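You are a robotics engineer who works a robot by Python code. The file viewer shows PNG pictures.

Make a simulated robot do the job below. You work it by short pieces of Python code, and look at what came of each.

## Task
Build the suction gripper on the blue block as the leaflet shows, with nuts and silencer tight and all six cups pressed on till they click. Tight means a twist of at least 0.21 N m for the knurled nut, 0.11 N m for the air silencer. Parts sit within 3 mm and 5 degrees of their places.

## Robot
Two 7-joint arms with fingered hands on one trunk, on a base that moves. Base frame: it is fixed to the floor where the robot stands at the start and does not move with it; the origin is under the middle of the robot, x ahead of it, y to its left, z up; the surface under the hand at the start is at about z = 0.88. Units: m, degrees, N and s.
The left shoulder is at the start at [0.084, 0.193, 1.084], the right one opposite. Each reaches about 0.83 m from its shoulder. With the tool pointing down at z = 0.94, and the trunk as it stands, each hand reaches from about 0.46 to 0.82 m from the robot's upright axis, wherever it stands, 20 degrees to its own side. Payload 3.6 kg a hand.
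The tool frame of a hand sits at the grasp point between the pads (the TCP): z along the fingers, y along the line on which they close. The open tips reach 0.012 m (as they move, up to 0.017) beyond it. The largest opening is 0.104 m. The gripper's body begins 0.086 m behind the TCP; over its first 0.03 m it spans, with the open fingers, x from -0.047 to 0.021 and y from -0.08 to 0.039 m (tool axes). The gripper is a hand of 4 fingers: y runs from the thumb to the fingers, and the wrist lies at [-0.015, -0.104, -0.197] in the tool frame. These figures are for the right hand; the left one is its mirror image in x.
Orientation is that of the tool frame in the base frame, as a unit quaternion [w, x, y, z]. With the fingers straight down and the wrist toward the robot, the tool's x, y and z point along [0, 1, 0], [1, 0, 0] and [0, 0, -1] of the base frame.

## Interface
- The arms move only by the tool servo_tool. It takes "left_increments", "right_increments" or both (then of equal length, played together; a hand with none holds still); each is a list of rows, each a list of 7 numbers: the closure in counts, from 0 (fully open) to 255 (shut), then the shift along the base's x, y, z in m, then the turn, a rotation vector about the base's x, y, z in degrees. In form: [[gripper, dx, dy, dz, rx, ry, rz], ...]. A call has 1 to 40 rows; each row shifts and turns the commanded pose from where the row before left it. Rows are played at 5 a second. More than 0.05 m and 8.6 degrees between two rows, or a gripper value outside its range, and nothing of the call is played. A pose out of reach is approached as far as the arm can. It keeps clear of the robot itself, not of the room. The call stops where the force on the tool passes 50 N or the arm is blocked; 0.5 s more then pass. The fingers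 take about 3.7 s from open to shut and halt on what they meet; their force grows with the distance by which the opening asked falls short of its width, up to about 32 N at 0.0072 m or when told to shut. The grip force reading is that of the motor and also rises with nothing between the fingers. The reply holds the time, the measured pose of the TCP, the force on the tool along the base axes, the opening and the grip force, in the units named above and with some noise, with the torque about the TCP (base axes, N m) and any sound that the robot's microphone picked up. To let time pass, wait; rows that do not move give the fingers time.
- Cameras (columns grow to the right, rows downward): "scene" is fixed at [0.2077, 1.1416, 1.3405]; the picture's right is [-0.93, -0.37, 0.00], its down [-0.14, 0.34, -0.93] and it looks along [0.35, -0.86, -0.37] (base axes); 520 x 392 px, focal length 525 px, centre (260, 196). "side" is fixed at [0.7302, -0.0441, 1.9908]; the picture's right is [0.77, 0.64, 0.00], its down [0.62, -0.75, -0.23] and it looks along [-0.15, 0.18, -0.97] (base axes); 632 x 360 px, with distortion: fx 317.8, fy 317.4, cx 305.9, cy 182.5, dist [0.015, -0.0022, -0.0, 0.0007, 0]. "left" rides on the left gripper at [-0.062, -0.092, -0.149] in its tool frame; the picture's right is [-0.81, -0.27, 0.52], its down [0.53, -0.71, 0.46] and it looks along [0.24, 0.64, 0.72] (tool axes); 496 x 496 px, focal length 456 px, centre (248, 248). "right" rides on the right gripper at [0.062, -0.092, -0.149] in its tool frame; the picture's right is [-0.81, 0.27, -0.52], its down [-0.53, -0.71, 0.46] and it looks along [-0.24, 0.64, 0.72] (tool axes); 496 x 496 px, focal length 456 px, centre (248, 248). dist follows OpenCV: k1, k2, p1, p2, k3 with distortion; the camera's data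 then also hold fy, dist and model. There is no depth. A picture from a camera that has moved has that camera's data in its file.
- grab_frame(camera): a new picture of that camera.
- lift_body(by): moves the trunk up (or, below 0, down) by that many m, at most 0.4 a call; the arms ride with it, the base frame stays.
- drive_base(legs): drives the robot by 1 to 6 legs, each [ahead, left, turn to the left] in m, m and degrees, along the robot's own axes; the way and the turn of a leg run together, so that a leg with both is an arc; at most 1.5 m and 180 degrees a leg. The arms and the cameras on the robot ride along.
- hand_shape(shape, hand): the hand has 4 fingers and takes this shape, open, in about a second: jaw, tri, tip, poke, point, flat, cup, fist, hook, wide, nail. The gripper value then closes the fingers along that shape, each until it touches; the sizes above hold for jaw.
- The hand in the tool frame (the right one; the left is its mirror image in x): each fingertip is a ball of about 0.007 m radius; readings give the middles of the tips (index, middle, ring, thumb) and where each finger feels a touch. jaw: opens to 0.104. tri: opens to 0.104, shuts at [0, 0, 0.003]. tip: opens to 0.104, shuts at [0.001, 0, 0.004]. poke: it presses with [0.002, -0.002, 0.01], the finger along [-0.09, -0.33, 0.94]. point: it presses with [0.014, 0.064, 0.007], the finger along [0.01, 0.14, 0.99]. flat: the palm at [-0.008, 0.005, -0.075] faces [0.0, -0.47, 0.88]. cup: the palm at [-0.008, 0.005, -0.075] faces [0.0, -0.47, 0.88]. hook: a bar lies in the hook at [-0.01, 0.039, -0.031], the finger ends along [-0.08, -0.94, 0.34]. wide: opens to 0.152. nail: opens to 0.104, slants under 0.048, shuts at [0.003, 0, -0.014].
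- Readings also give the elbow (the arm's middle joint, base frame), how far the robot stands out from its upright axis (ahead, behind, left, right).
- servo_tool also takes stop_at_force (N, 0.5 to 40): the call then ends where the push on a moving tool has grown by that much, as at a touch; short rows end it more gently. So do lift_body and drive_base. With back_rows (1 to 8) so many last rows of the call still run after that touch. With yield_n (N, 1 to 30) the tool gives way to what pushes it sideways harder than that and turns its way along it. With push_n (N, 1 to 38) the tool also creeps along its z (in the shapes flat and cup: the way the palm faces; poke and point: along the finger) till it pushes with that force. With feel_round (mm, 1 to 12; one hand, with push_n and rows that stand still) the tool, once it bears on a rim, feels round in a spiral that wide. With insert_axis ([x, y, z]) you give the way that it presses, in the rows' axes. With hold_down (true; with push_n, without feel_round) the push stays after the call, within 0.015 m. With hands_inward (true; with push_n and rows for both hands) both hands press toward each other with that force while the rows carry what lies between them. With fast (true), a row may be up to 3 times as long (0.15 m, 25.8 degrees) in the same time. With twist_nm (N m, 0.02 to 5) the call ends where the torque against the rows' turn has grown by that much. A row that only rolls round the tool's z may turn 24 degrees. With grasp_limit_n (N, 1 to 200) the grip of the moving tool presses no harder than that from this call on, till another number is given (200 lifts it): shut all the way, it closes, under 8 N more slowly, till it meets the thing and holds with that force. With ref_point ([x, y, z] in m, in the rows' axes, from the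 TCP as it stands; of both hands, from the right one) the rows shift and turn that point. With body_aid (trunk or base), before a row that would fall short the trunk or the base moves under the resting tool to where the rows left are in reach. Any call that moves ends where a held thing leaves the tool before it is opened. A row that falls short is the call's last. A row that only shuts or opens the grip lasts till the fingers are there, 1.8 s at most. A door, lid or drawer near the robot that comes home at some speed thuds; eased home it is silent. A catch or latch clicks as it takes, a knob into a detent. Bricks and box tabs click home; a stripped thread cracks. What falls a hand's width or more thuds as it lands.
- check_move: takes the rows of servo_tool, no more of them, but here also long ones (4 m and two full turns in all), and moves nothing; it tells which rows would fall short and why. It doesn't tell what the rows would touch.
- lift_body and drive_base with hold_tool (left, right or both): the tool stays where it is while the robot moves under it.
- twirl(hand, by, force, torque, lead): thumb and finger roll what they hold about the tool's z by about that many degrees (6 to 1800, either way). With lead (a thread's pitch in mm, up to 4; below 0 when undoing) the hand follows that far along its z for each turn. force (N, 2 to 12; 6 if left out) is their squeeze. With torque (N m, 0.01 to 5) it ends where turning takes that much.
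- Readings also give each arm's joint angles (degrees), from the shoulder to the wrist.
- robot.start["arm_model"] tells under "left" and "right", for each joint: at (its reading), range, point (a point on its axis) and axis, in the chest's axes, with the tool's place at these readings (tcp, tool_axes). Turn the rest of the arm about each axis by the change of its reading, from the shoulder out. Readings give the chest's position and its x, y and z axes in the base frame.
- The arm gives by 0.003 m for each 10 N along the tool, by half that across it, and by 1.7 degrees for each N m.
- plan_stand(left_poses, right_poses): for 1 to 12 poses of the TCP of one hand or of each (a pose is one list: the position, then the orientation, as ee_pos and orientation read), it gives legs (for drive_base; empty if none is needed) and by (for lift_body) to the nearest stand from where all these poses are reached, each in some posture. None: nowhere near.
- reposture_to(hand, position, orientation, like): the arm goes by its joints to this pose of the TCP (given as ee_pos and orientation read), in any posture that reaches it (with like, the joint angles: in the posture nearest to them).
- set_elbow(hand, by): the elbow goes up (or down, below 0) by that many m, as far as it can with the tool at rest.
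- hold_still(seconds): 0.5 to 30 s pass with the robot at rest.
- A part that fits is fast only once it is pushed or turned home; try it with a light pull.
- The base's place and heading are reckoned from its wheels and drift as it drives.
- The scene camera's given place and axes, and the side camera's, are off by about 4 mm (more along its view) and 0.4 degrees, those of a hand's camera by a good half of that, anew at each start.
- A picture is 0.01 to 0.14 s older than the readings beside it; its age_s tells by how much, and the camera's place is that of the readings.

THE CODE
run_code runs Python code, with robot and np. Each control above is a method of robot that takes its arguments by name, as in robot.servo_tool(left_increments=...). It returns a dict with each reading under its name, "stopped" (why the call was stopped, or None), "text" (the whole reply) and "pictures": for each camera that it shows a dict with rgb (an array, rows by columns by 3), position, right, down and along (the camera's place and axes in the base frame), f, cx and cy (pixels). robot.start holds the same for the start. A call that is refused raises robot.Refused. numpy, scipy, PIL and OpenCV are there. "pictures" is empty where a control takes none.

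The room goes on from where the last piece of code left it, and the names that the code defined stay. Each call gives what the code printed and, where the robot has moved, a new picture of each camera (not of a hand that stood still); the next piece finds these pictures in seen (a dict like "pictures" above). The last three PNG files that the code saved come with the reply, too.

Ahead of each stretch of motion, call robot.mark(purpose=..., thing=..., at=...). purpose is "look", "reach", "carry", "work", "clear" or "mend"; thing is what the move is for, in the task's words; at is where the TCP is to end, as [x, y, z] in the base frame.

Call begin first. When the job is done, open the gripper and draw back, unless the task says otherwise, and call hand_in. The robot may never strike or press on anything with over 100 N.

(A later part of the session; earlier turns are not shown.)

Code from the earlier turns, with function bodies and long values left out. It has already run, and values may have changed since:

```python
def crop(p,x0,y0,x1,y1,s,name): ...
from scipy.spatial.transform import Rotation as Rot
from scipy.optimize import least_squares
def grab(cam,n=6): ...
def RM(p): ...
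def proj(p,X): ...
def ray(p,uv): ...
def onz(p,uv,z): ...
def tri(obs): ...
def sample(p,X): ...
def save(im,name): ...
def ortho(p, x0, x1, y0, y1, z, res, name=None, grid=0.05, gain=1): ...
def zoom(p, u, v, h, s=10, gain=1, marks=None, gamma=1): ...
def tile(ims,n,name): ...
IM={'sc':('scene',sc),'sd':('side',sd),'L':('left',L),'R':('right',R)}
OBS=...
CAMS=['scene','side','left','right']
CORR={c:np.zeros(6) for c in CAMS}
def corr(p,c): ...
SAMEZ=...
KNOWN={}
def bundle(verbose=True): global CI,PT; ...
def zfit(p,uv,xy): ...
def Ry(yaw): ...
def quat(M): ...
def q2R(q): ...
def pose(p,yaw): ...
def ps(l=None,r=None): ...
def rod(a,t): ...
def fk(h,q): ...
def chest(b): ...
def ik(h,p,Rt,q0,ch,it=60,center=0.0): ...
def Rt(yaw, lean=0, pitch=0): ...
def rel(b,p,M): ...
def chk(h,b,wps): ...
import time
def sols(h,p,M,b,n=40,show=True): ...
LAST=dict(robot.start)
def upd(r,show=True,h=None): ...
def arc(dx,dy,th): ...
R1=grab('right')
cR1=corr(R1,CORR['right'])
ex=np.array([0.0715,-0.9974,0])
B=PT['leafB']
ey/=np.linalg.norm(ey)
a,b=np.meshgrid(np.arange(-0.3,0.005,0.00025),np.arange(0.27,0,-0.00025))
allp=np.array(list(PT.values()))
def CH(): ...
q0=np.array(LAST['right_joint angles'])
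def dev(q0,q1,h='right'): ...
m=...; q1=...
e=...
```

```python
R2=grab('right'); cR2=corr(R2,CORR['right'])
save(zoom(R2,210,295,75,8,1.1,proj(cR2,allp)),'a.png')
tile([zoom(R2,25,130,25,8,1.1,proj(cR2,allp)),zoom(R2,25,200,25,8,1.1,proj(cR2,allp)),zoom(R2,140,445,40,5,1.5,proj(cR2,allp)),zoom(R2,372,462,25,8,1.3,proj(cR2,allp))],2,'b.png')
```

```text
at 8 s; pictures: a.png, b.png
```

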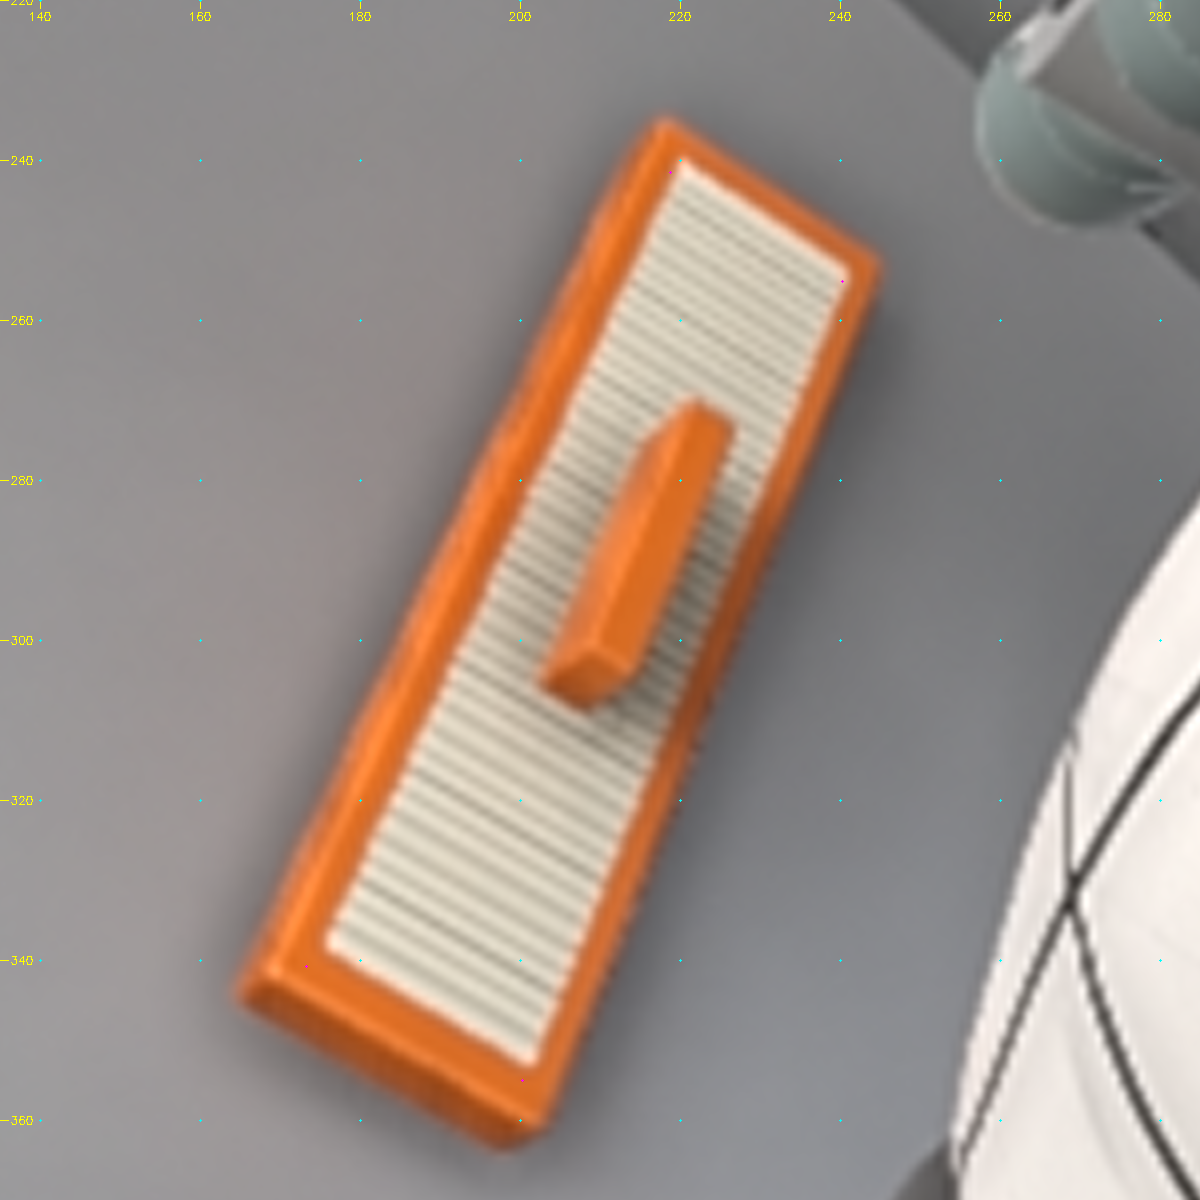

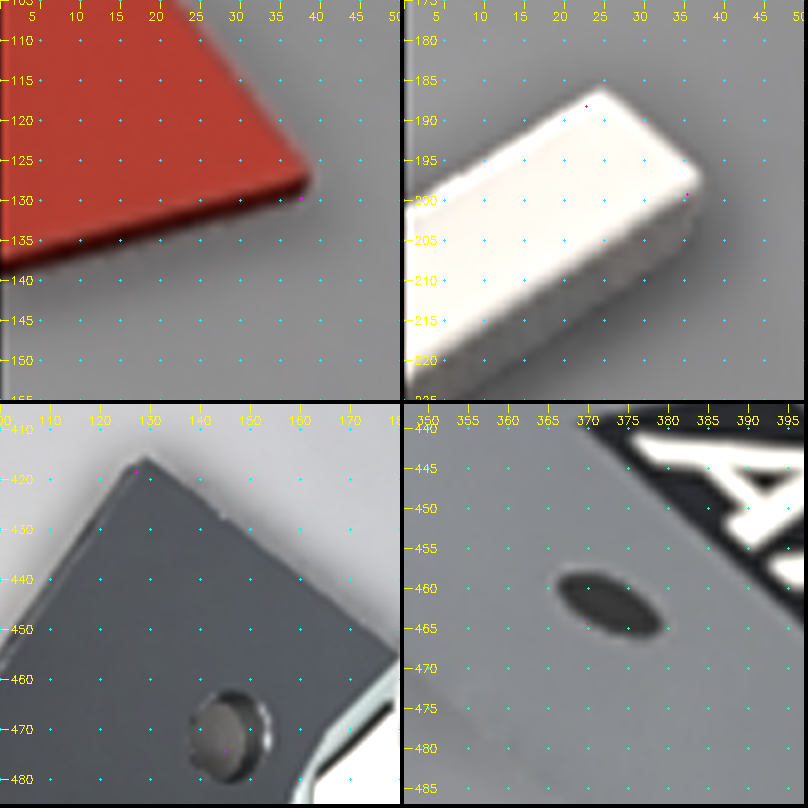

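```python
STAND={k:0 for k in IM}; CUR=1; ST={0:np.zeros(3)}
def addim(k,cam,p,obs):
    IM[k]=(cam,p); STAND[k]=CUR if cam in('left','right') else 0
    for n,uv in obs.items(): OBS.setdefault(n,{})[k]=uv
def planar(p,s):
    q=dict(p); Q=rod([0,0,1],s[2]); c=np.array([0.1,0.2,0])
    q['position']=Q@(p['position']-c)+c+[s[0],s[1],0]
    for a in('right','down','along'): q[a]=Q@p[a]
    return q
def C_(cam,p):
    q=corr(p,CORR[cam]); return planar(q,ST[0]) if cam in('scene','side') else q
DIST=[]
def bundle(verbose=True):
    global PT,CI
    names=[n for n in OBS if len(OBS[n])>1 or n in KNOWN]; ims=[k for k in IM if IM[k][0] in('left','right')]; sts=[s for s in range(CUR)]
    X0=[tri([(corr(IM[k][1],CORR[IM[k][0]]),np.array(uv)) for k,uv in OBS[n].items()])[0] if len(OBS[n])>1 else np.array(KNOWN[n][0]) for n in names]
    n1=24+6*len(ims); n2=n1+3*len(sts)
    x0=np.r_[np.concatenate([CORR[c] for c in CAMS]),np.zeros(n2-24),np.ravel(X0)]
    idx={n:i for i,n in enumerate(names)}
    per={k:([idx[n] for n in names if k in OBS[n]],np.array([OBS[n][k] for n in names if k in OBS[n]])) for k in IM}
    def unpack(x):
        C={c:x[6*i:6*i+6] for i,c in enumerate(CAMS)}
        D={k:x[24+6*i:30+6*i] for i,k in enumerate(ims)}
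        S={s:x[n1+3*i:n1+3*i+3] for i,s in enumerate(sts)}
        cams={}
        for k in IM:
            q=corr(IM[k][1],C[IM[k][0]]+D.get(k,0)); cams[k]=planar(q,S[STAND[k]]) if STAND[k] in S else q
        return C,D,S,x[n2:].reshape(-1,3),cams
    def res(x):
        C,D,S,X,cams=unpack(x); r=[]
        for k,(ii,uv) in per.items():
            if ii: r.append(((proj(cams[k],X[ii])-uv)/(0.35 if IM[k][0] in('scene','side') else 0.5)).ravel())
        for c in CAMS:
            s=1 if c in('scene','side') else 0.55
            r.append(C[c]/(s*np.array([.003,.003,.005,.005,.005,.005])))
        for k in ims: r.append(D[k]/np.array([.0004]*3+[.001]*3))
        for s in sts: r.append(S[s]/np.array([.003,.003,.005]))
        for g in SAMEZ:
            z=np.array([X[idx[n],2] for n in g if n in idx]); r.append((z-z.mean())/0.0002)
        for n,(v,s) in KNOWN.items(): r.append((X[idx[n]]-v)/np.array(s))
        for a,b,d in DIST: r.append([(np.linalg.norm(X[idx[a]]-X[idx[b]])-d)/0.0003])
        return np.concatenate(r)
    s=least_squares(res,x0,loss='soft_l1',x_scale=0.001,f_scale=1.5,max_nfev=25)
    C,D,S,X,cams=unpack(s.x); CORR.update(C); ST.update(S); PT=dict(zip(names,X)); CI=cams
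    for c in CAMS: print(c,np.round(C[c][:3]*1000,1),np.round(np.degrees(C[c][3:]),2))
    print('stands',{k:np.round(v*1000,1) for k,v in S.items()},'D',{k:np.round(v[:3]*1000,1) for k,v in D.items()})
    if verbose:
        for n in (names if verbose is True else verbose): print(n,PT[n],{k:tuple(np.round(proj(cams[k],PT[n])-uv,1).tolist()) for k,uv in OBS[n].items()})
addim('R1','right',R1,dict(pk_FR=(39,349.3),studR_top=(70.2,394),sil_hole=(107.2,446.4),blk_NR=(105.8,494.2),f_a=(411.1,366.8),f_FL=(421.1,374),f_b=(403.2,423),f_FR=(414.7,431),leafB=(133.3,353.8)))
addim('R2','right',R2,dict(f_a=(220,239.5),f_FL=(241.6,253.2),f_b=(175.2,338.3),f_FR=(201.8,353.6),g_FR=(39,126.6),H2=(24.6,185.6),H1=(37.4,197),p_FL=(129,415.2),p_holeF=(146.2,471.4),air=(372.6,462.1),tabNL=(202.2,305.7),tabNR=(208.6,309.3),tabFL=(215.8,274.3),tabtNL=(209,300.6),tabtFL=(222,269.5)))
for n,uv in dict(tabNL=(442.3,27.6),tabNR=(445,25),tabFL=(425,23.2),tabtNL=(441,20.8),tabtFL=(424,16.8)).items(): OBS[n]['L']=uv
t=time.time()
bundle(['f_a','f_b','f_FL','f_FR','tabNL','tabNR','tabFL','tabtNL','tabtFL','g_FR','H1','p_holeF','p_holeN','sil_hole','studR_top','studL_top','air']);print(time.time()-t)
fc=np.mean([PT[n] for n in['f_a','f_b','f_FL','f_FR']],0); d=PT['f_a']+PT['f_FL']-PT['f_b']-PT['f_FR']; fyaw=np.degrees(np.arctan2(d[1],d[0]));print(fc,fyaw)
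cs=[onz(CI['R2'],uv,fc[2]-0.0003) for uv in[(218.5,234.3),(245.3,252),(203.3,360.6),(168.8,341)]]
print([np.linalg.norm(cs[i]-cs[i-1]) for i in range(4)],np.mean(cs,0),zfit(CI['R2'],(164,344.5),cs[3]))
print('plate hole dia',np.linalg.norm(onz(CI['R2'],(146.2,462),0.8884)-onz(CI['R2'],(146.2,480.8),0.8884)))
```

```text
scene [ 0.6 -1.   0.8] [ 0.26 -0.29  0.17]
side [-1.4  0.9  1.4] [0.16 0.07 0.19]
left [-0.2  0.8  2.3] [-0.03  0.03 -0.  ]
right [ 0.4 -0.4 -1.3] [ 0.18  0.28 -0.1 ]
stands {0: array([ 1.3,  1.2, -0.4])} D {'L': array([-0.,  0.,  0.]), 'R': array([ 0.1, -0.1, -0.1]), 'R1': array([ 0.1, -0.1, -0. ]), 'R2': array([-0.2,  0.2,  0.1])}
f_a [0.9748 0.0652 0.8914] {'L': (-0.1, 0.4), 'R': (0.2, 0.2), 'R1': (0.0, -0.3), 'R2': (0.0, 0.1)}
f_b [0.8786 0.0369 0.8913] {'L': (-0.2, 0.0), 'R': (0.2, -0.2), 'R1': (0.3, 0.1), 'R2': (-0.2, 0.1)}
f_FL [0.9818 0.0438 0.8914] {'L': (0.1, -0.1), 'R': (-0.2, -0.2), 'R1': (-0.1, -0.2), 'R2': (0.0, 0.1)}
f_FR [0.8853 0.0152 0.8914] {'L': (0.3, -0.1), 'R': (0.0, -0.0), 'R1': (-0.1, 0.1), 'R2': (-0.0, -0.2)}
tabNL [0.9142 0.0385 0.8919] {'R2': (-0.0, -0.1), 'L': (0.2, 0.0)}
tabNR [0.9172 0.0328 0.8903] {'R2': (-0.0, -0.2), 'L': (0.3, 0.0)}
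tabFL [0.945  0.0474 0.8917] {'R2': (-0.0, 0.0), 'L': (-0.1, -0.0)}
tabtNL [0.9137 0.0383 0.9036] {'R2': (-0.0, -0.0), 'L': (0.1, 0.0)}
tabtFL [0.9434 0.0471 0.9034] {'R2': (-0.0, 0.1), 'L': (-0.2, -0.1)}
g_FR [0.9268 0.2241 0.8859] {'L': (-0.2, 0.2), 'R': (0.1, -0.1), 'sd': (0.1, -0.0), 'R2': (0.0, 0.2)}
H1 [0.8787 0.1735 0.894 ] {'L': (-0.0, -0.1), 'R': (-0.2, 0.1), 'R2': (0.0, 0.0)}
p_holeF [ 0.803  -0.0045  0.8897] {'sc': (-0.1, 0.0), 'sd': (-0.1, -0.1), 'R2': (0.0, 0.0)}
p_holeN [ 0.595  -0.0272  0.8897] {'sc': (-0.1, -0.1), 'sd': (-0.1, -0.2), 'R': (0.1, -0.0)}
sil_hole [0.5383 0.3222 0.9269] {'sc': (0.1, -0.0), 'sd': (0.1, -0.0), 'L': (-0.1, 0.1), 'R1': (0.1, 0.0)}
studR_top [0.5349 0.3794 0.9519] {'sc': (-0.0, 0.3), 'L': (0.0, -0.0), 'R1': (0.1, 0.0)}
studL_top [0.5197 0.5892 0.9518] {'sc': (0.0, -0.1), 'L': (-0.1, 0.0)}
air [ 0.8886 -0.1104  0.9424] {'sc': (0.0, -0.2), 'R': (0.2, 0.2), 'R2': (-0.1, -0.1)}
0.7423930168151855
[0.9301 0.0403 0.8914] 16.442242472901867
[np.float64(0.10864206578399897), np.float64(0.028386388112316845), np.float64(0.10856064378081384), np.float64(0.029107870871817702)] [0.9301 0.0404 0.8911] (np.float64(0.8826), np.float64(0.16))
plate hole dia 0.010275122661332192
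at 8 s; pictures: none, as the robot has not moved
```

```python
from scipy.spatial.transform import Slerp
CMD={'right':[np.array([0.82,0.03,1.03]),Rt(16.4),0],'left':[np.array(LAST['left_ee_pos']),q2R(LAST['left_orientation']),0]}
def meas(h): return np.array(LAST[h+'_ee_pos']),q2R(LAST[h+'_orientation'])
def sync(h): CMD[h][0],CMD[h][1]=meas(h)
def G(w): return int(round(np.clip(255*(1-w/0.104),0,255)))
def path(h,wps,v=0.04,w=7.5,n=None,blend=0.8):
    P_=[CMD[h][0]]+[np.array(a[0],float) for a in wps]; M_=[CMD[h][1]]
    for a in wps: M_.append(M_[-1] if a[1] is None else a[1])
    c=[max(np.linalg.norm(P_[i+1]-P_[i])/v,np.degrees(Rot.from_matrix(M_[i+1]@M_[i].T).magnitude())/w,1e-3) for i in range(len(wps))]
    s=np.r_[0,np.cumsum(c)]; T=s[-1]; sl=Slerp(s,Rot.from_matrix(M_)); P_=np.array(P_)
    if n is None: n=int(np.ceil(T+(2 if T>2 else 1)))
    k=np.arange(n); wt=np.minimum(1,np.minimum(k+1,n-k)/3.); u=np.cumsum(wt)/wt.sum()*T; u[-1]=T
    out=[]
    for a in u:
        b=min(blend,a,T-a); uu=np.clip(np.linspace(a-b,a+b,9),0,T)
        out.append((np.array([np.interp(uu,s,P_[:,j]).mean() for j in range(3)]),sl(uu).mean().as_matrix()))
    return out
def rows_of(h,pl,g=None,gfrom=0):
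    p,M,g0=CMD[h]; rows=[]
    for i,(P_,M_) in enumerate(pl):
        rows.append([float(g0 if (g is None or i<gfrom*len(pl)) else g)]+[float(a) for a in np.r_[P_-p,np.degrees(Rot.from_matrix(M_@M.T).as_rotvec())]]); p,M=P_,M_
    return rows
def go(h,wps,g=None,v=0.04,w=7.5,n=None,gfrom=0,check=False,hold=0,blend=0.8,show=True,**kw):
    pl=path(h,wps,v,w,n,blend); pl+= [pl[-1]]*hold; rows=rows_of(h,pl,g,gfrom)
    if check:
        t=robot.check_move(**{h+'_increments':rows})['text']
        if 'fall short' in t or check=='only': print(len(rows),t); return None
    r=robot.servo_tool(**{h+'_increments':rows},**kw); upd(r,show,h)
    CMD[h]=[pl[-1][0],pl[-1][1],rows[-1][0]]
    if r['stopped'] or 'push_n' in kw or 'yield_n' in kw: CMD[h][0]=meas(h)[0]
    if show: print('stopped:',r['stopped'],'| err mm',np.round((meas(h)[0]-pl[-1][0])*1000,1),'deg',np.round(np.degrees(Rot.from_matrix(meas(h)[1]@pl[-1][1].T).as_rotvec()),2))
    return r
def grip(h,g,n=1,show=True,**kw):
    r=robot.servo_tool(**{h+'_increments':[[g,0,0,0,0,0,0]]*n},**kw); CMD[h][2]=g; upd(r,show,h)
    if r['stopped'] or 'push_n' in kw or 'yield_n' in kw: CMD[h][0]=meas(h)[0]
    return r
def tips(h):
    p,M=meas(h); return np.array(LAST[h+'_fingertips'])@M.T+p
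r=go('right',[((0.92,0.039,0.96),Rt(16.44)),((0.9301,0.0403,0.922),None)],g=G(0.044),v=0.03,check=True)
print(tips('right'))
```

```text
t: 10.2
right_ee_pos: [0.931, 0.0404, 0.9208]
right_orientation: [0.0, 0.597, 0.802, 0.0]
right_force: [0.1, 0.1, -0.3]
right_wrist_torque: [0.02, 0.01, 0.0]
right_width: 0.0425
right_grasp_force: 0.0
right_shape: tip
right_fingertips: [[0.0001, 0.0284, 0.0037], [-0.0094, -0.0043, -0.0466], [-0.024, -0.0068, -0.0544], [-0.0004, -0.0307, 0.003]]
right_joint angles: [121.6, 50.3, -75.3, 44.5, 80.5, -61.4, -1.6]
right_elbow: [0.5482, -0.0491, 1.0808]
right joints allow a turn about the tool's z of: [70.0, -10.0]
stopped: None | err mm [ 0.9  0.1 -1.2] deg [0.   0.   0.23]
[[0.9582 0.0486 0.9171]
 [0.9296 0.0302 0.9674]
 [0.9314 0.0155 0.9752]
 [0.9017 0.0312 0.9178]]
at 10 s; pictures: scene, right, side
```

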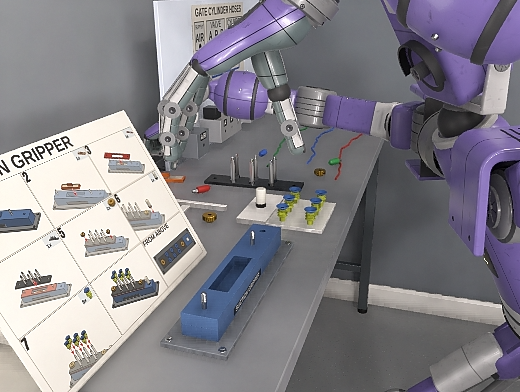

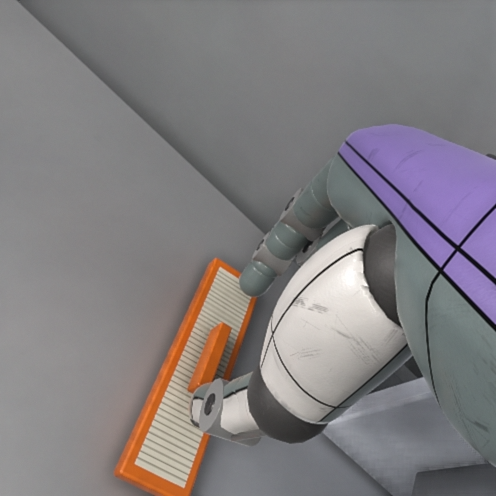

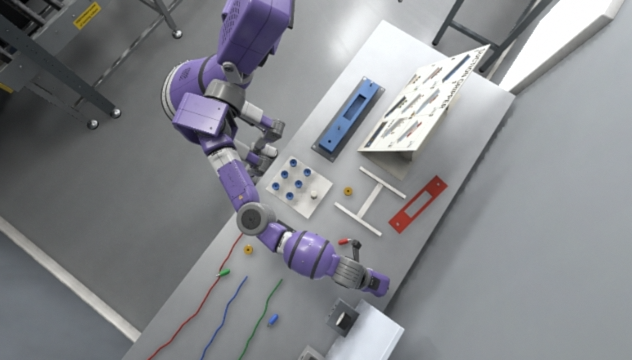

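```python
R3=grab('right'); c=C_('right',R3); allp=np.array(list(PT.values()))
def circ(P_,r,n=36,M=np.eye(3)):
    a=np.linspace(0,2*np.pi,n,endpoint=False); return np.array(P_)+r*np.c_[np.cos(a),np.sin(a),0*a]@M.T
def ball(c,P_,r=0.007,n=40):
    d=P_-c['position'];d/=np.linalg.norm(d);a=np.cross(d,[0,0,1.]);a/=np.linalg.norm(a);return circ(P_,r,n,np.c_[a,np.cross(d,a),d])
T=tips('right')
save(zoom(R3,205,372,122,5.5,1.1,proj(c,np.r_[allp,ball(c,T[0]),ball(c,T[3])])),'a.png')
```

```text
at 10 s; pictures: a.png
```

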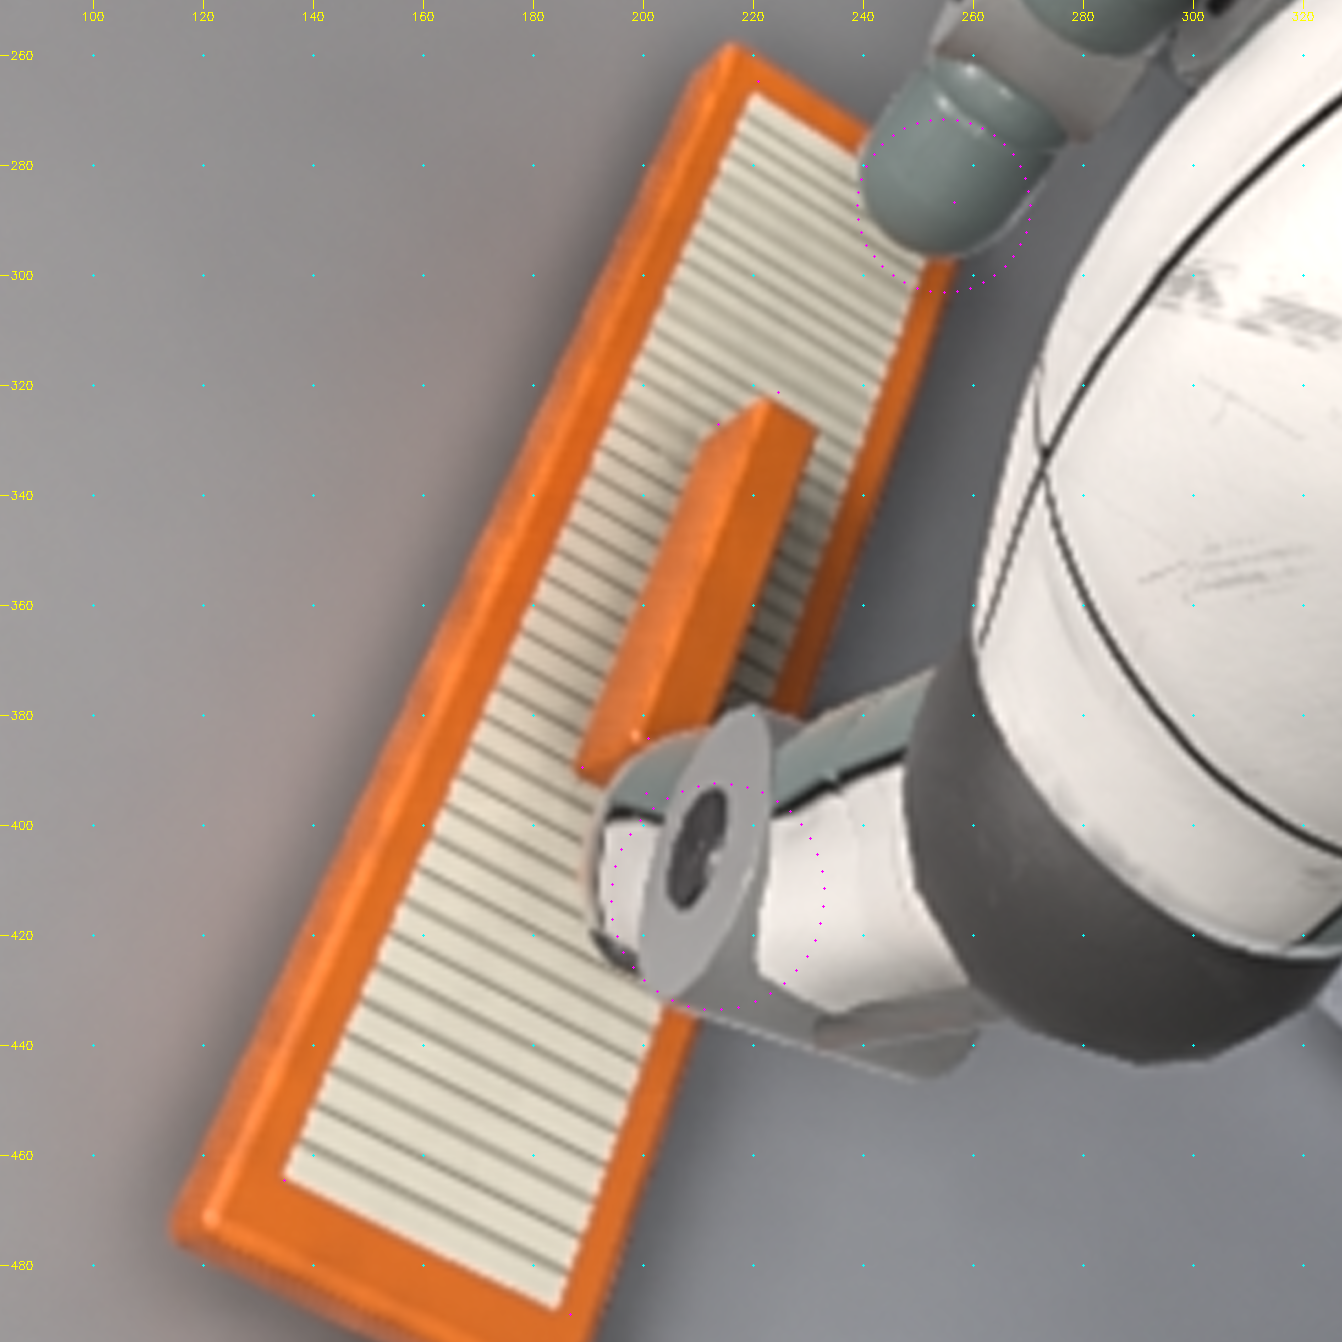

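```python
addim('R3','right',R3,dict(f_a=(220,266.4),f_b=(134.3,464),f_FR=(184.7,488.6),tabNL=(187,389.6),tabFL=(211,329.7),tabtNL=(198.7,383.6),tabtFL=(222.6,321.8)))
r=go('right',[((0.9300,0.0406,0.9042),None)],v=0.005,stop_at_force=3)
r=grip('right',G(0.02),n=3,grasp_limit_n=10)
print(tips('right'))
```

```text
t: 11.7
right_ee_pos: [0.931, 0.0408, 0.9045]
right_orientation: [0.0, 0.597, 0.802, 0.0]
right_force: [0.8, -0.6, 0.3]
right_wrist_torque: [0.0, 0.02, -0.01]
right_width: 0.0425
right_grasp_force: 0.1
right_shape: tip
right_fingertips: [[0.0001, 0.0284, 0.0037], [-0.0094, -0.0043, -0.0466], [-0.024, -0.0068, -0.0544], [-0.0004, -0.0307, 0.003]]
right_joint angles: [121.3, 50.8, -79.4, 45.1, 83.3, -58.3, -1.1]
right_elbow: [0.5506, -0.0518, 1.0805]
right joints allow a turn about the tool's z of: [70.0, -20.0]
stopped: None | err mm [1.  0.2 0.3] deg [0.   0.   0.23]
t: 13.4
right_ee_pos: [0.931, 0.0407, 0.9045]
right_orientation: [0.0, 0.597, 0.802, 0.0]
right_force: [-0.9, 0.3, -0.3]
right_mean force: [-0.14, 0.06, 0.19]
right_wrist_torque: [0.0, -0.01, 0.02]
right_width: 0.0276
right_grasp_force: 10.3
right_shape: tip
right_fingertips: [[-0.0009, 0.0183, 0.0038], [-0.0086, -0.0038, -0.0559], [-0.0248, -0.0056, -0.0647], [0.0, -0.0227, 0.0028]]
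right_touch: [[-0.0001, 0.0143, 0.0041], -, -, [-0.0006, -0.0166, 0.0034]]
right_joint angles: [121.3, 50.9, -79.4, 45.1, 83.2, -58.3, -1.1]
right_elbow: [0.5506, -0.0518, 1.0805]
right joints allow a turn about the tool's z of: [70.0, -20.0]
[[0.9488 0.0451 0.9007]
 [0.9298 0.0314 0.9604]
 [0.9328 0.0153 0.9692]
 [0.9093 0.0342 0.9017]]
at 13 s; pictures: scene, right, side
```

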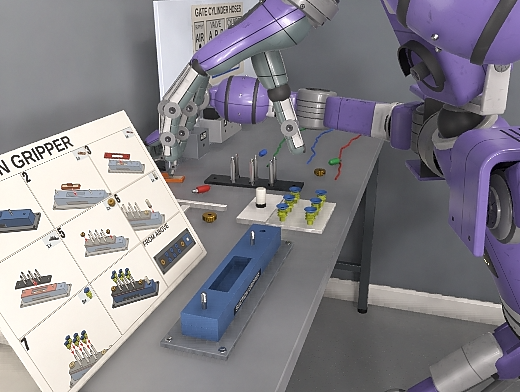

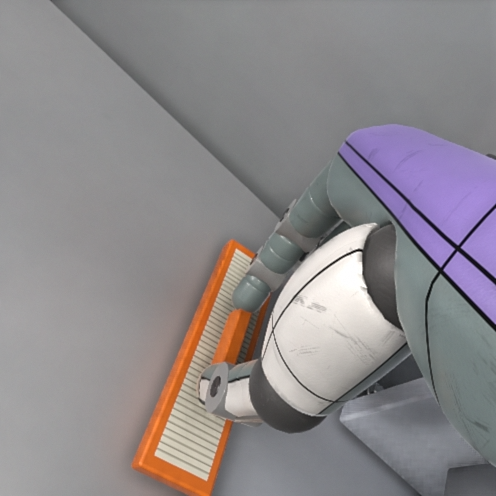

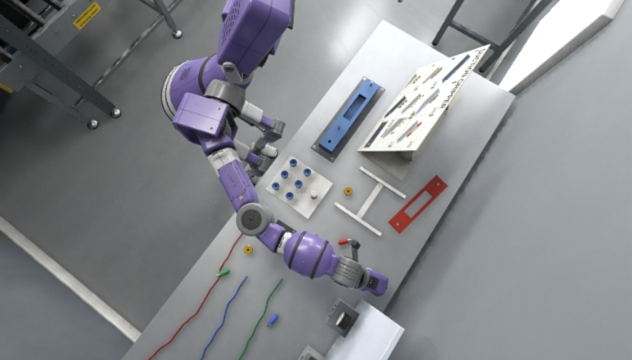

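```python
R4=grab('right'); P4=meas('right')
bundle(['pk_FR','pk_NR','pk_FL','pk_NL','studR_top','studL_top'])
BC=(PT['studR_top']+PT['studL_top'])/2; d=PT['studL_top']-PT['studR_top']; byaw=np.degrees(np.arctan2(d[1],d[0])); print(BC,byaw,np.mean([PT[n] for n in['pk_FR','pk_NR','pk_FL','pk_NL']],0))
robot.mark(purpose='carry',thing='orange filter',at=[float(BC[0]),float(BC[1]),0.93])
r=go('right',[((0.925,0.042,0.99),Rt(18)),((0.60,0.24,1.005),Rt(72)),((0.535,0.38,1.005),Rt(byaw)),((BC[0],BC[1]+0.001,0.997),None),((BC[0],BC[1]+0.001,0.958),None)],v=0.035,check=True)
```

```text
scene [ 0.6 -0.6 -0.2] [ 0.23 -0.3   0.14]
side [-1.2  1.   1.3] [0.17 0.07 0.18]
left [-0.1  1.   2.7] [-0.08  0.01  0.01]
right [ 0.8 -0.6 -1.3] [ 0.14  0.18 -0.11]
stands {0: array([ 1.1,  1. , -0.7])} D {'L': array([-0. ,  0.1,  0. ]), 'R': array([ 0.1, -0.1, -0.1]), 'R1': array([ 0. , -0.1, -0. ]), 'R2': array([-0.3,  0.3,  0.3]), 'R3': array([ 0.2, -0.1, -0.2])}
pk_FR [0.5462 0.4305 0.9263] {'sc': (0.5, 0.1), 'sd': (0.4, 0.2), 'L': (-0.0, -0.6), 'R1': (-0.3, -0.0)}
pk_NR [0.5143 0.428  0.9263] {'sc': (-0.1, 0.2), 'sd': (-0.3, 0.1)}
pk_FL [0.5384 0.5409 0.9262] {'sc': (0.1, -0.0), 'sd': (0.3, -0.2), 'L': (0.1, -0.1)}
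pk_NL [0.5069 0.5388 0.9262] {'sc': (-0.0, 0.0), 'sd': (-0.2, -0.1), 'L': (-0.0, -0.1)}
studR_top [0.5346 0.3796 0.9512] {'sc': (-0.0, 0.2), 'L': (0.0, -0.0), 'R1': (0.1, 0.1)}
studL_top [0.5194 0.5895 0.9512] {'sc': (0.0, -0.1), 'L': (-0.1, 0.0)}
[0.527  0.4846 0.9512] 94.1390738779992 [0.5265 0.4845 0.9263]
t: 14.5
right_ee_pos: [0.9204, 0.046, 0.9764]
right_orientation: [0.002, 0.583, 0.813, 0.001]
right_force: [-0.2, -0.2, 0.7]
right_wrist_torque: [-0.04, -0.01, 0.03]
right_width: 0.0157
right_grasp_force: 0.0
right_shape: tip
right_fingertips: [[0.001, 0.0154, 0.0035], [-0.0078, -0.0045, -0.0499], [-0.0254, -0.0072, -0.0591], [0.0001, -0.0169, 0.0037]]
right_joint angles: [128.5, 50.9, -76.9, 46.4, 81.7, -67.2, -2.2]
right_elbow: [0.5503, -0.0519, 1.1037]
right joints allow a turn about the tool's z of: [80.0, -20.0]
stopped in row 4 (right hand): the held thing left the tool; the commanded pose is now the measured one
stopped: stopped in row 4 (right hand): the held thing left the tool; the commanded pose is now the measured one | err mm [ 393.4 -439.6   18.4] deg [  0.13  -0.24 -75.43]
at 15 s; pictures: scene, right, side
```

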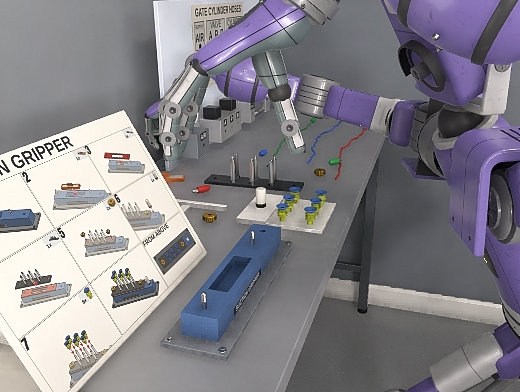

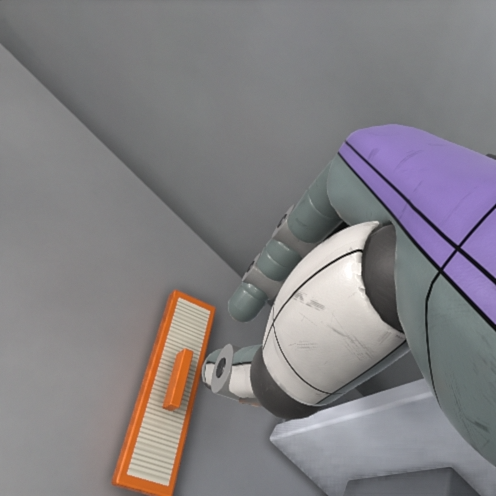

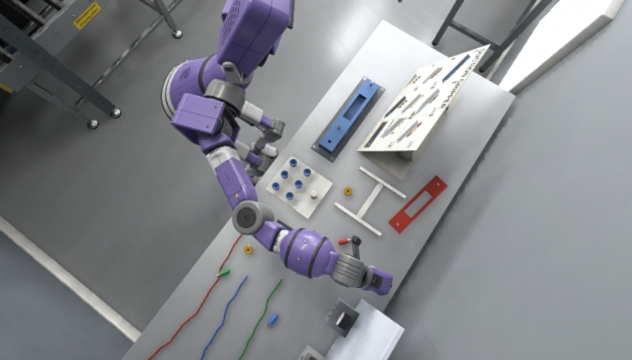

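```python
sync('right')
R5=grab('right'); c5=C_('right',R5); c4=C_('right',R4); allp=np.array(list(PT.values()))
T=np.array([[0.9488,0.0451,0.9007],[0.9093,0.0342,0.9017]])
save(zoom(R4,215,360,125,5,1.1,proj(c4,np.r_[allp,ball(c4,T[0]),ball(c4,T[1])])),'a.png')
T=tips('right')
save(zoom(R5,195,385,110,6,1.1,proj(c5,np.r_[allp,ball(c5,T[0]),ball(c5,T[3])])),'b.png')
```

```text
at 15 s; pictures: a.png, b.png
```

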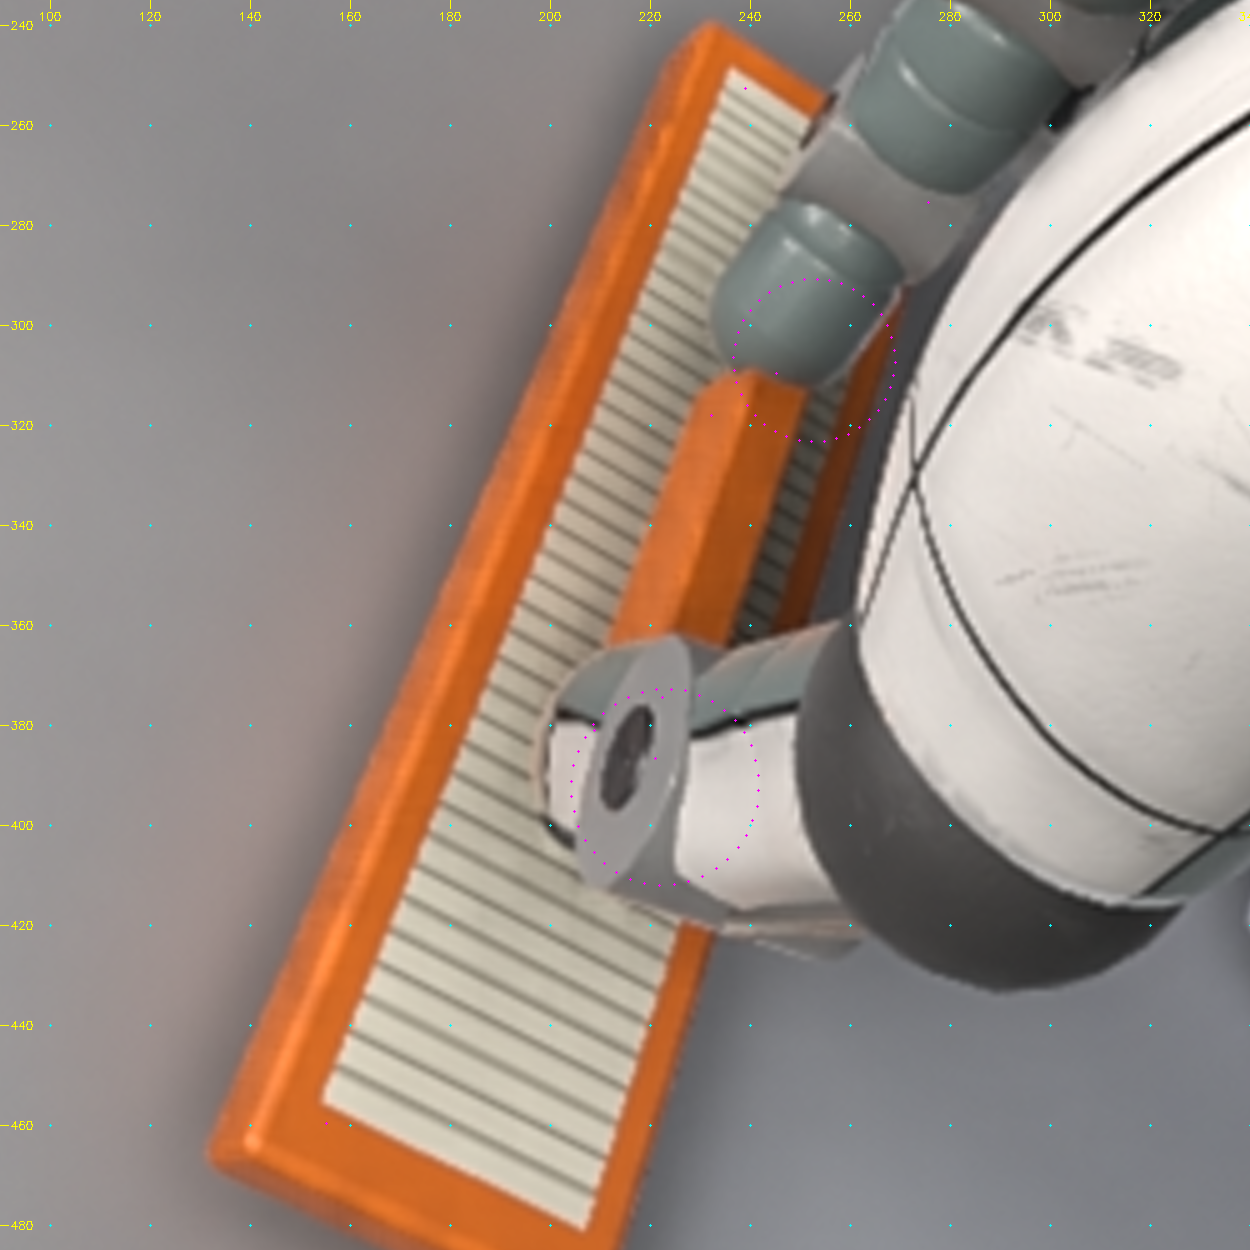

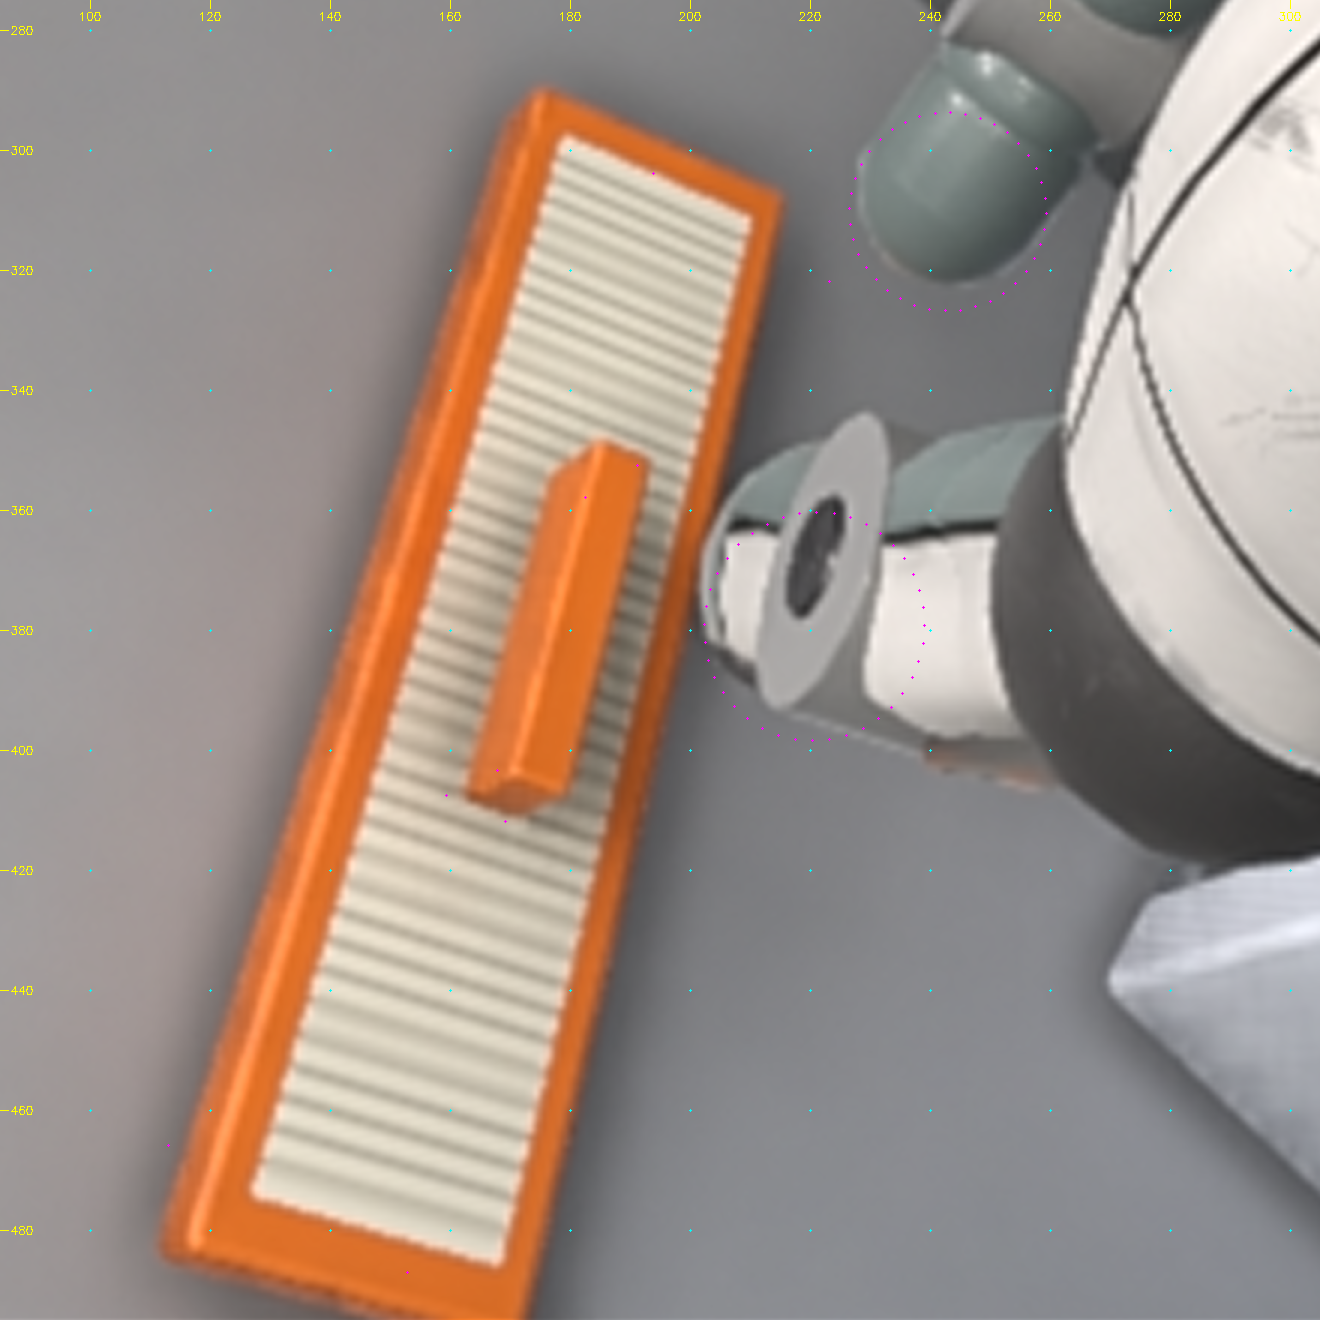

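```python
zf=PT['f_a'][2]
cs=np.array([onz(c5,uv,zf) for uv in[(178.8,297),(210.5,310.6),(168.5,486.6),(126.5,474.2)]]); fc=cs.mean(0); d=cs[0]+cs[1]-cs[2]-cs[3]; fyaw=np.degrees(np.arctan2(d[1],d[0])); print(fc,fyaw,[np.linalg.norm(cs[i]-cs[i-1]) for i in range(4)])
robot.mark(purpose='mend',thing='orange filter',at=[float(fc[0]),float(fc[1]),0.9])
M=Rt(fyaw); tg=fc+M[:,1]*0.001
r=go('right',[((tg[0],tg[1],0.93),M),((tg[0],tg[1],0.909),M)],g=G(0.044),v=0.015)
e=meas('right')[0]-CMD['right'][0]
r=go('right',[((tg[0]-e[0],tg[1]-e[1],0.906),M),((tg[0]-e[0],tg[1]-e[1],0.896),M)],v=0.001,stop_at_force=2)
print(tips('right'))
```

```text
[0.931  0.0418 0.8896] 26.802486816771083 [np.float64(0.10045939532895065), np.float64(0.022358519167186383), np.float64(0.1009606548312255), np.float64(0.02246723802807984)]
t: 16.3
right_ee_pos: [0.932, 0.0418, 0.9101]
right_orientation: [0.0, 0.525, 0.851, 0.0]
right_force: [-1.5, -0.8, -0.5]
right_wrist_torque: [0.02, 0.0, 0.02]
right_width: 0.0437
right_grasp_force: 0.1
right_shape: tip
right_fingertips: [[0.0012, 0.0291, 0.0047], [-0.0087, -0.0038, -0.0471], [-0.0251, -0.0073, -0.0558], [-0.0003, -0.03, 0.0023]]
right_joint angles: [120.4, 46.9, -72.1, 34.8, 88.0, -62.0, -20.3]
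right_elbow: [0.5576, -0.0342, 1.0795]
right joints allow a turn about the tool's z of: [80.0, 0.0]
stopped: None | err mm [ 0.1 -0.5  1.1] deg [ 0.    0.   -0.15]
t: 19.4
right_ee_pos: [0.9311, 0.0424, 0.9023]
right_orientation: [0.0, 0.525, 0.851, 0.001]
right_force: [-0.1, 0.6, 0.5]
right_wrist_torque: [0.01, -0.03, -0.01]
right_width: 0.044
right_grasp_force: 0.0
right_shape: tip
right_fingertips: [[-0.0003, 0.0289, 0.0037], [-0.0087, -0.0038, -0.0471], [-0.0251, -0.0073, -0.0558], [-0.0003, -0.03, 0.0023]]
right_touch: [[0.0031, 0.0314, 0.0118], -, -, -]
right_joint angles: [119.3, 47.1, -71.7, 35.4, 87.9, -61.1, -20.2]
right_elbow: [0.5594, -0.0344, 1.0743]
right joints allow a turn about the tool's z of: [80.0, 0.0]
stopped in row 13 (right hand): the force on the tool changed by as much as was asked; the commanded pose now lies on the row's line, as far along as the tool got
stopped: stopped in row 13 (right hand): the force on the tool changed by as much as was asked; the commanded pose now lies on the row's line, as far along as the tool got | err mm [-0.7 -0.3  6.3] deg [ 0.1  -0.06 -0.15]
[[0.9571 0.0551 0.8986]
 [0.9316 0.0328 0.9494]
 [0.9358 0.0166 0.9581]
 [0.9044 0.0287 0.8999]]
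at 19 s; pictures: scene, right, side
```

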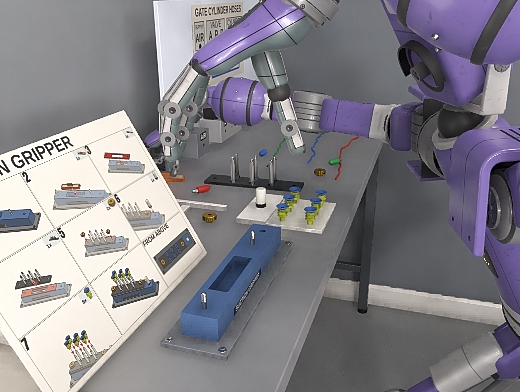

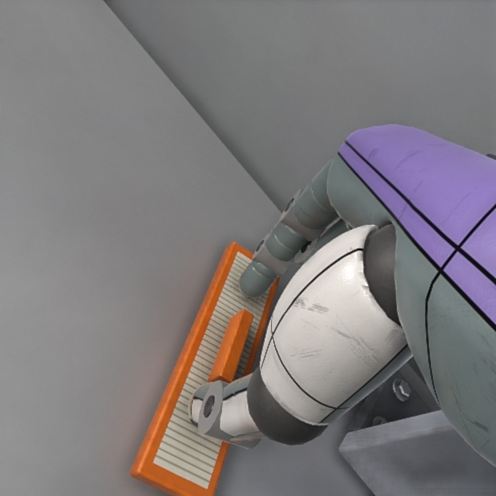

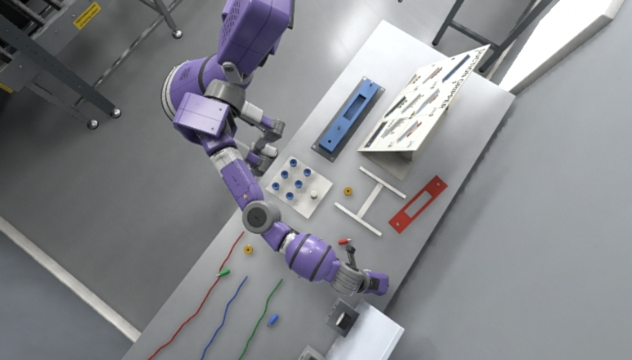

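```python
R6=grab('right')
p=CMD['right'][0]
r=go('right',[(p+[0,0,-0.0008],Rt(fyaw,0,-1.5))],g=G(0.02),n=1,hold=3,grasp_limit_n=6)
print(tips('right'))
R7=grab('right',3)
r=go('right',[(CMD['right'][0]+[0,0,0.02],None)],v=0.006)
```

```text
t: 20.7
right_ee_pos: [0.9317, 0.0412, 0.901]
right_orientation: [0.007, 0.526, 0.851, 0.008]
right_force: [-0.4, -0.4, 2.2]
right_mean force: [-0.55, 0.05, 2.53]
right_wrist_torque: [-0.01, 0.07, 0.03]
right_width: 0.0317
right_grasp_force: 5.9
right_shape: tip
right_fingertips: [[0.0, 0.0201, 0.0037], [-0.008, -0.004, -0.0529], [-0.0252, -0.0075, -0.0624], [-0.0003, -0.0219, 0.0016]]
right_touch: [[-0.0001, 0.016, 0.0029], -, -, [0.0024, -0.0193, 0.0053]]
right_joint angles: [118.3, 48.9, -71.4, 38.6, 87.9, -59.7, -18.8]
right_elbow: [0.5544, -0.0452, 1.0712]
right joints allow a turn about the tool's z of: [80.0, -10.0]
stopped: None | err mm [ 0.6 -1.2 -0.5] deg [-0.31  0.18 -0.25]
[[0.9497 0.0502 0.8977]
 [0.9306 0.0319 0.9538]
 [0.935  0.0149 0.9633]
 [0.9123 0.0312 0.8989]]
t: 22.2
right_ee_pos: [0.9322, 0.0407, 0.9217]
right_orientation: [0.007, 0.525, 0.851, 0.01]
right_force: [-0.2, 0.8, 0.3]
right_wrist_torque: [0.0, -0.03, -0.01]
right_width: 0.0281
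right_grasp_force: 6.2
right_shape: tip
right_fingertips: [[0.0, 0.0201, 0.0037], [-0.0074, -0.0017, -0.0592], [-0.0256, -0.0039, -0.0659], [0.001, -0.0224, 0.0028]]
right_touch: [[0.0003, 0.0161, 0.0046], -, -, [0.0004, -0.0158, 0.003]]
right_joint angles: [120.5, 48.8, -71.1, 38.6, 87.0, -61.8, -18.4]
right_elbow: [0.5571, -0.0428, 1.0806]
right joints allow a turn about the tool's z of: [80.0, -10.0]
stopped: None | err mm [ 1.1 -1.7  0.2] deg [-0.12  0.06 -0.15]
at 22 s; pictures: scene, right, side
```

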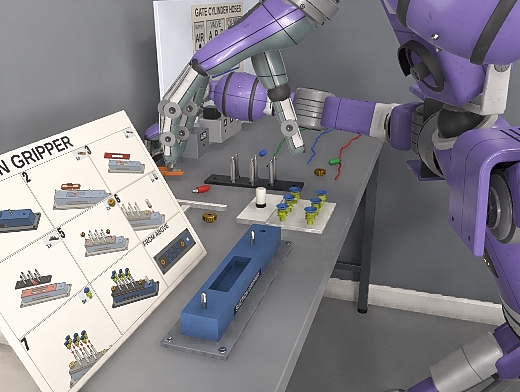

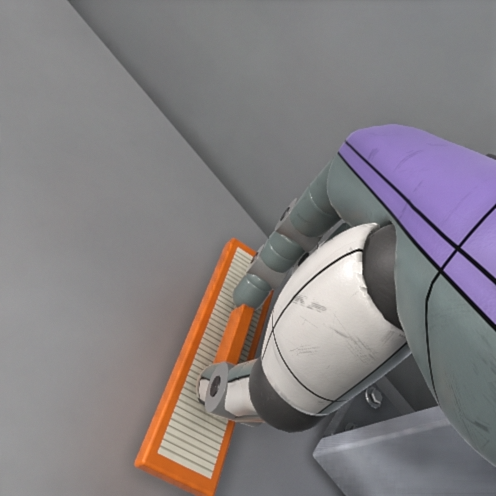

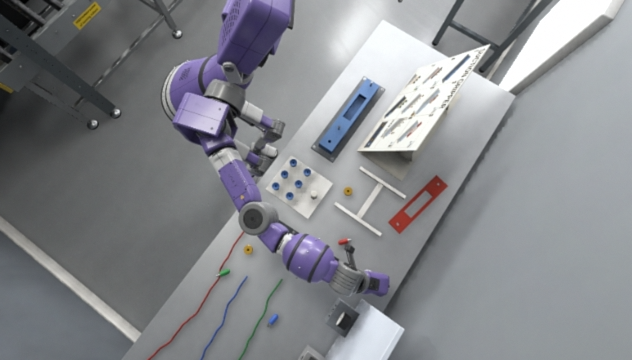

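```python
R8=grab('right',3)
tile([zoom(R7,205,370,135,2.7),zoom(R8,205,370,135,2.7),zoom(R7,245,300,35,10),zoom(R8,245,300,35,10)],2,'a.png')
```

```text
at 22 s; pictures: a.png
```

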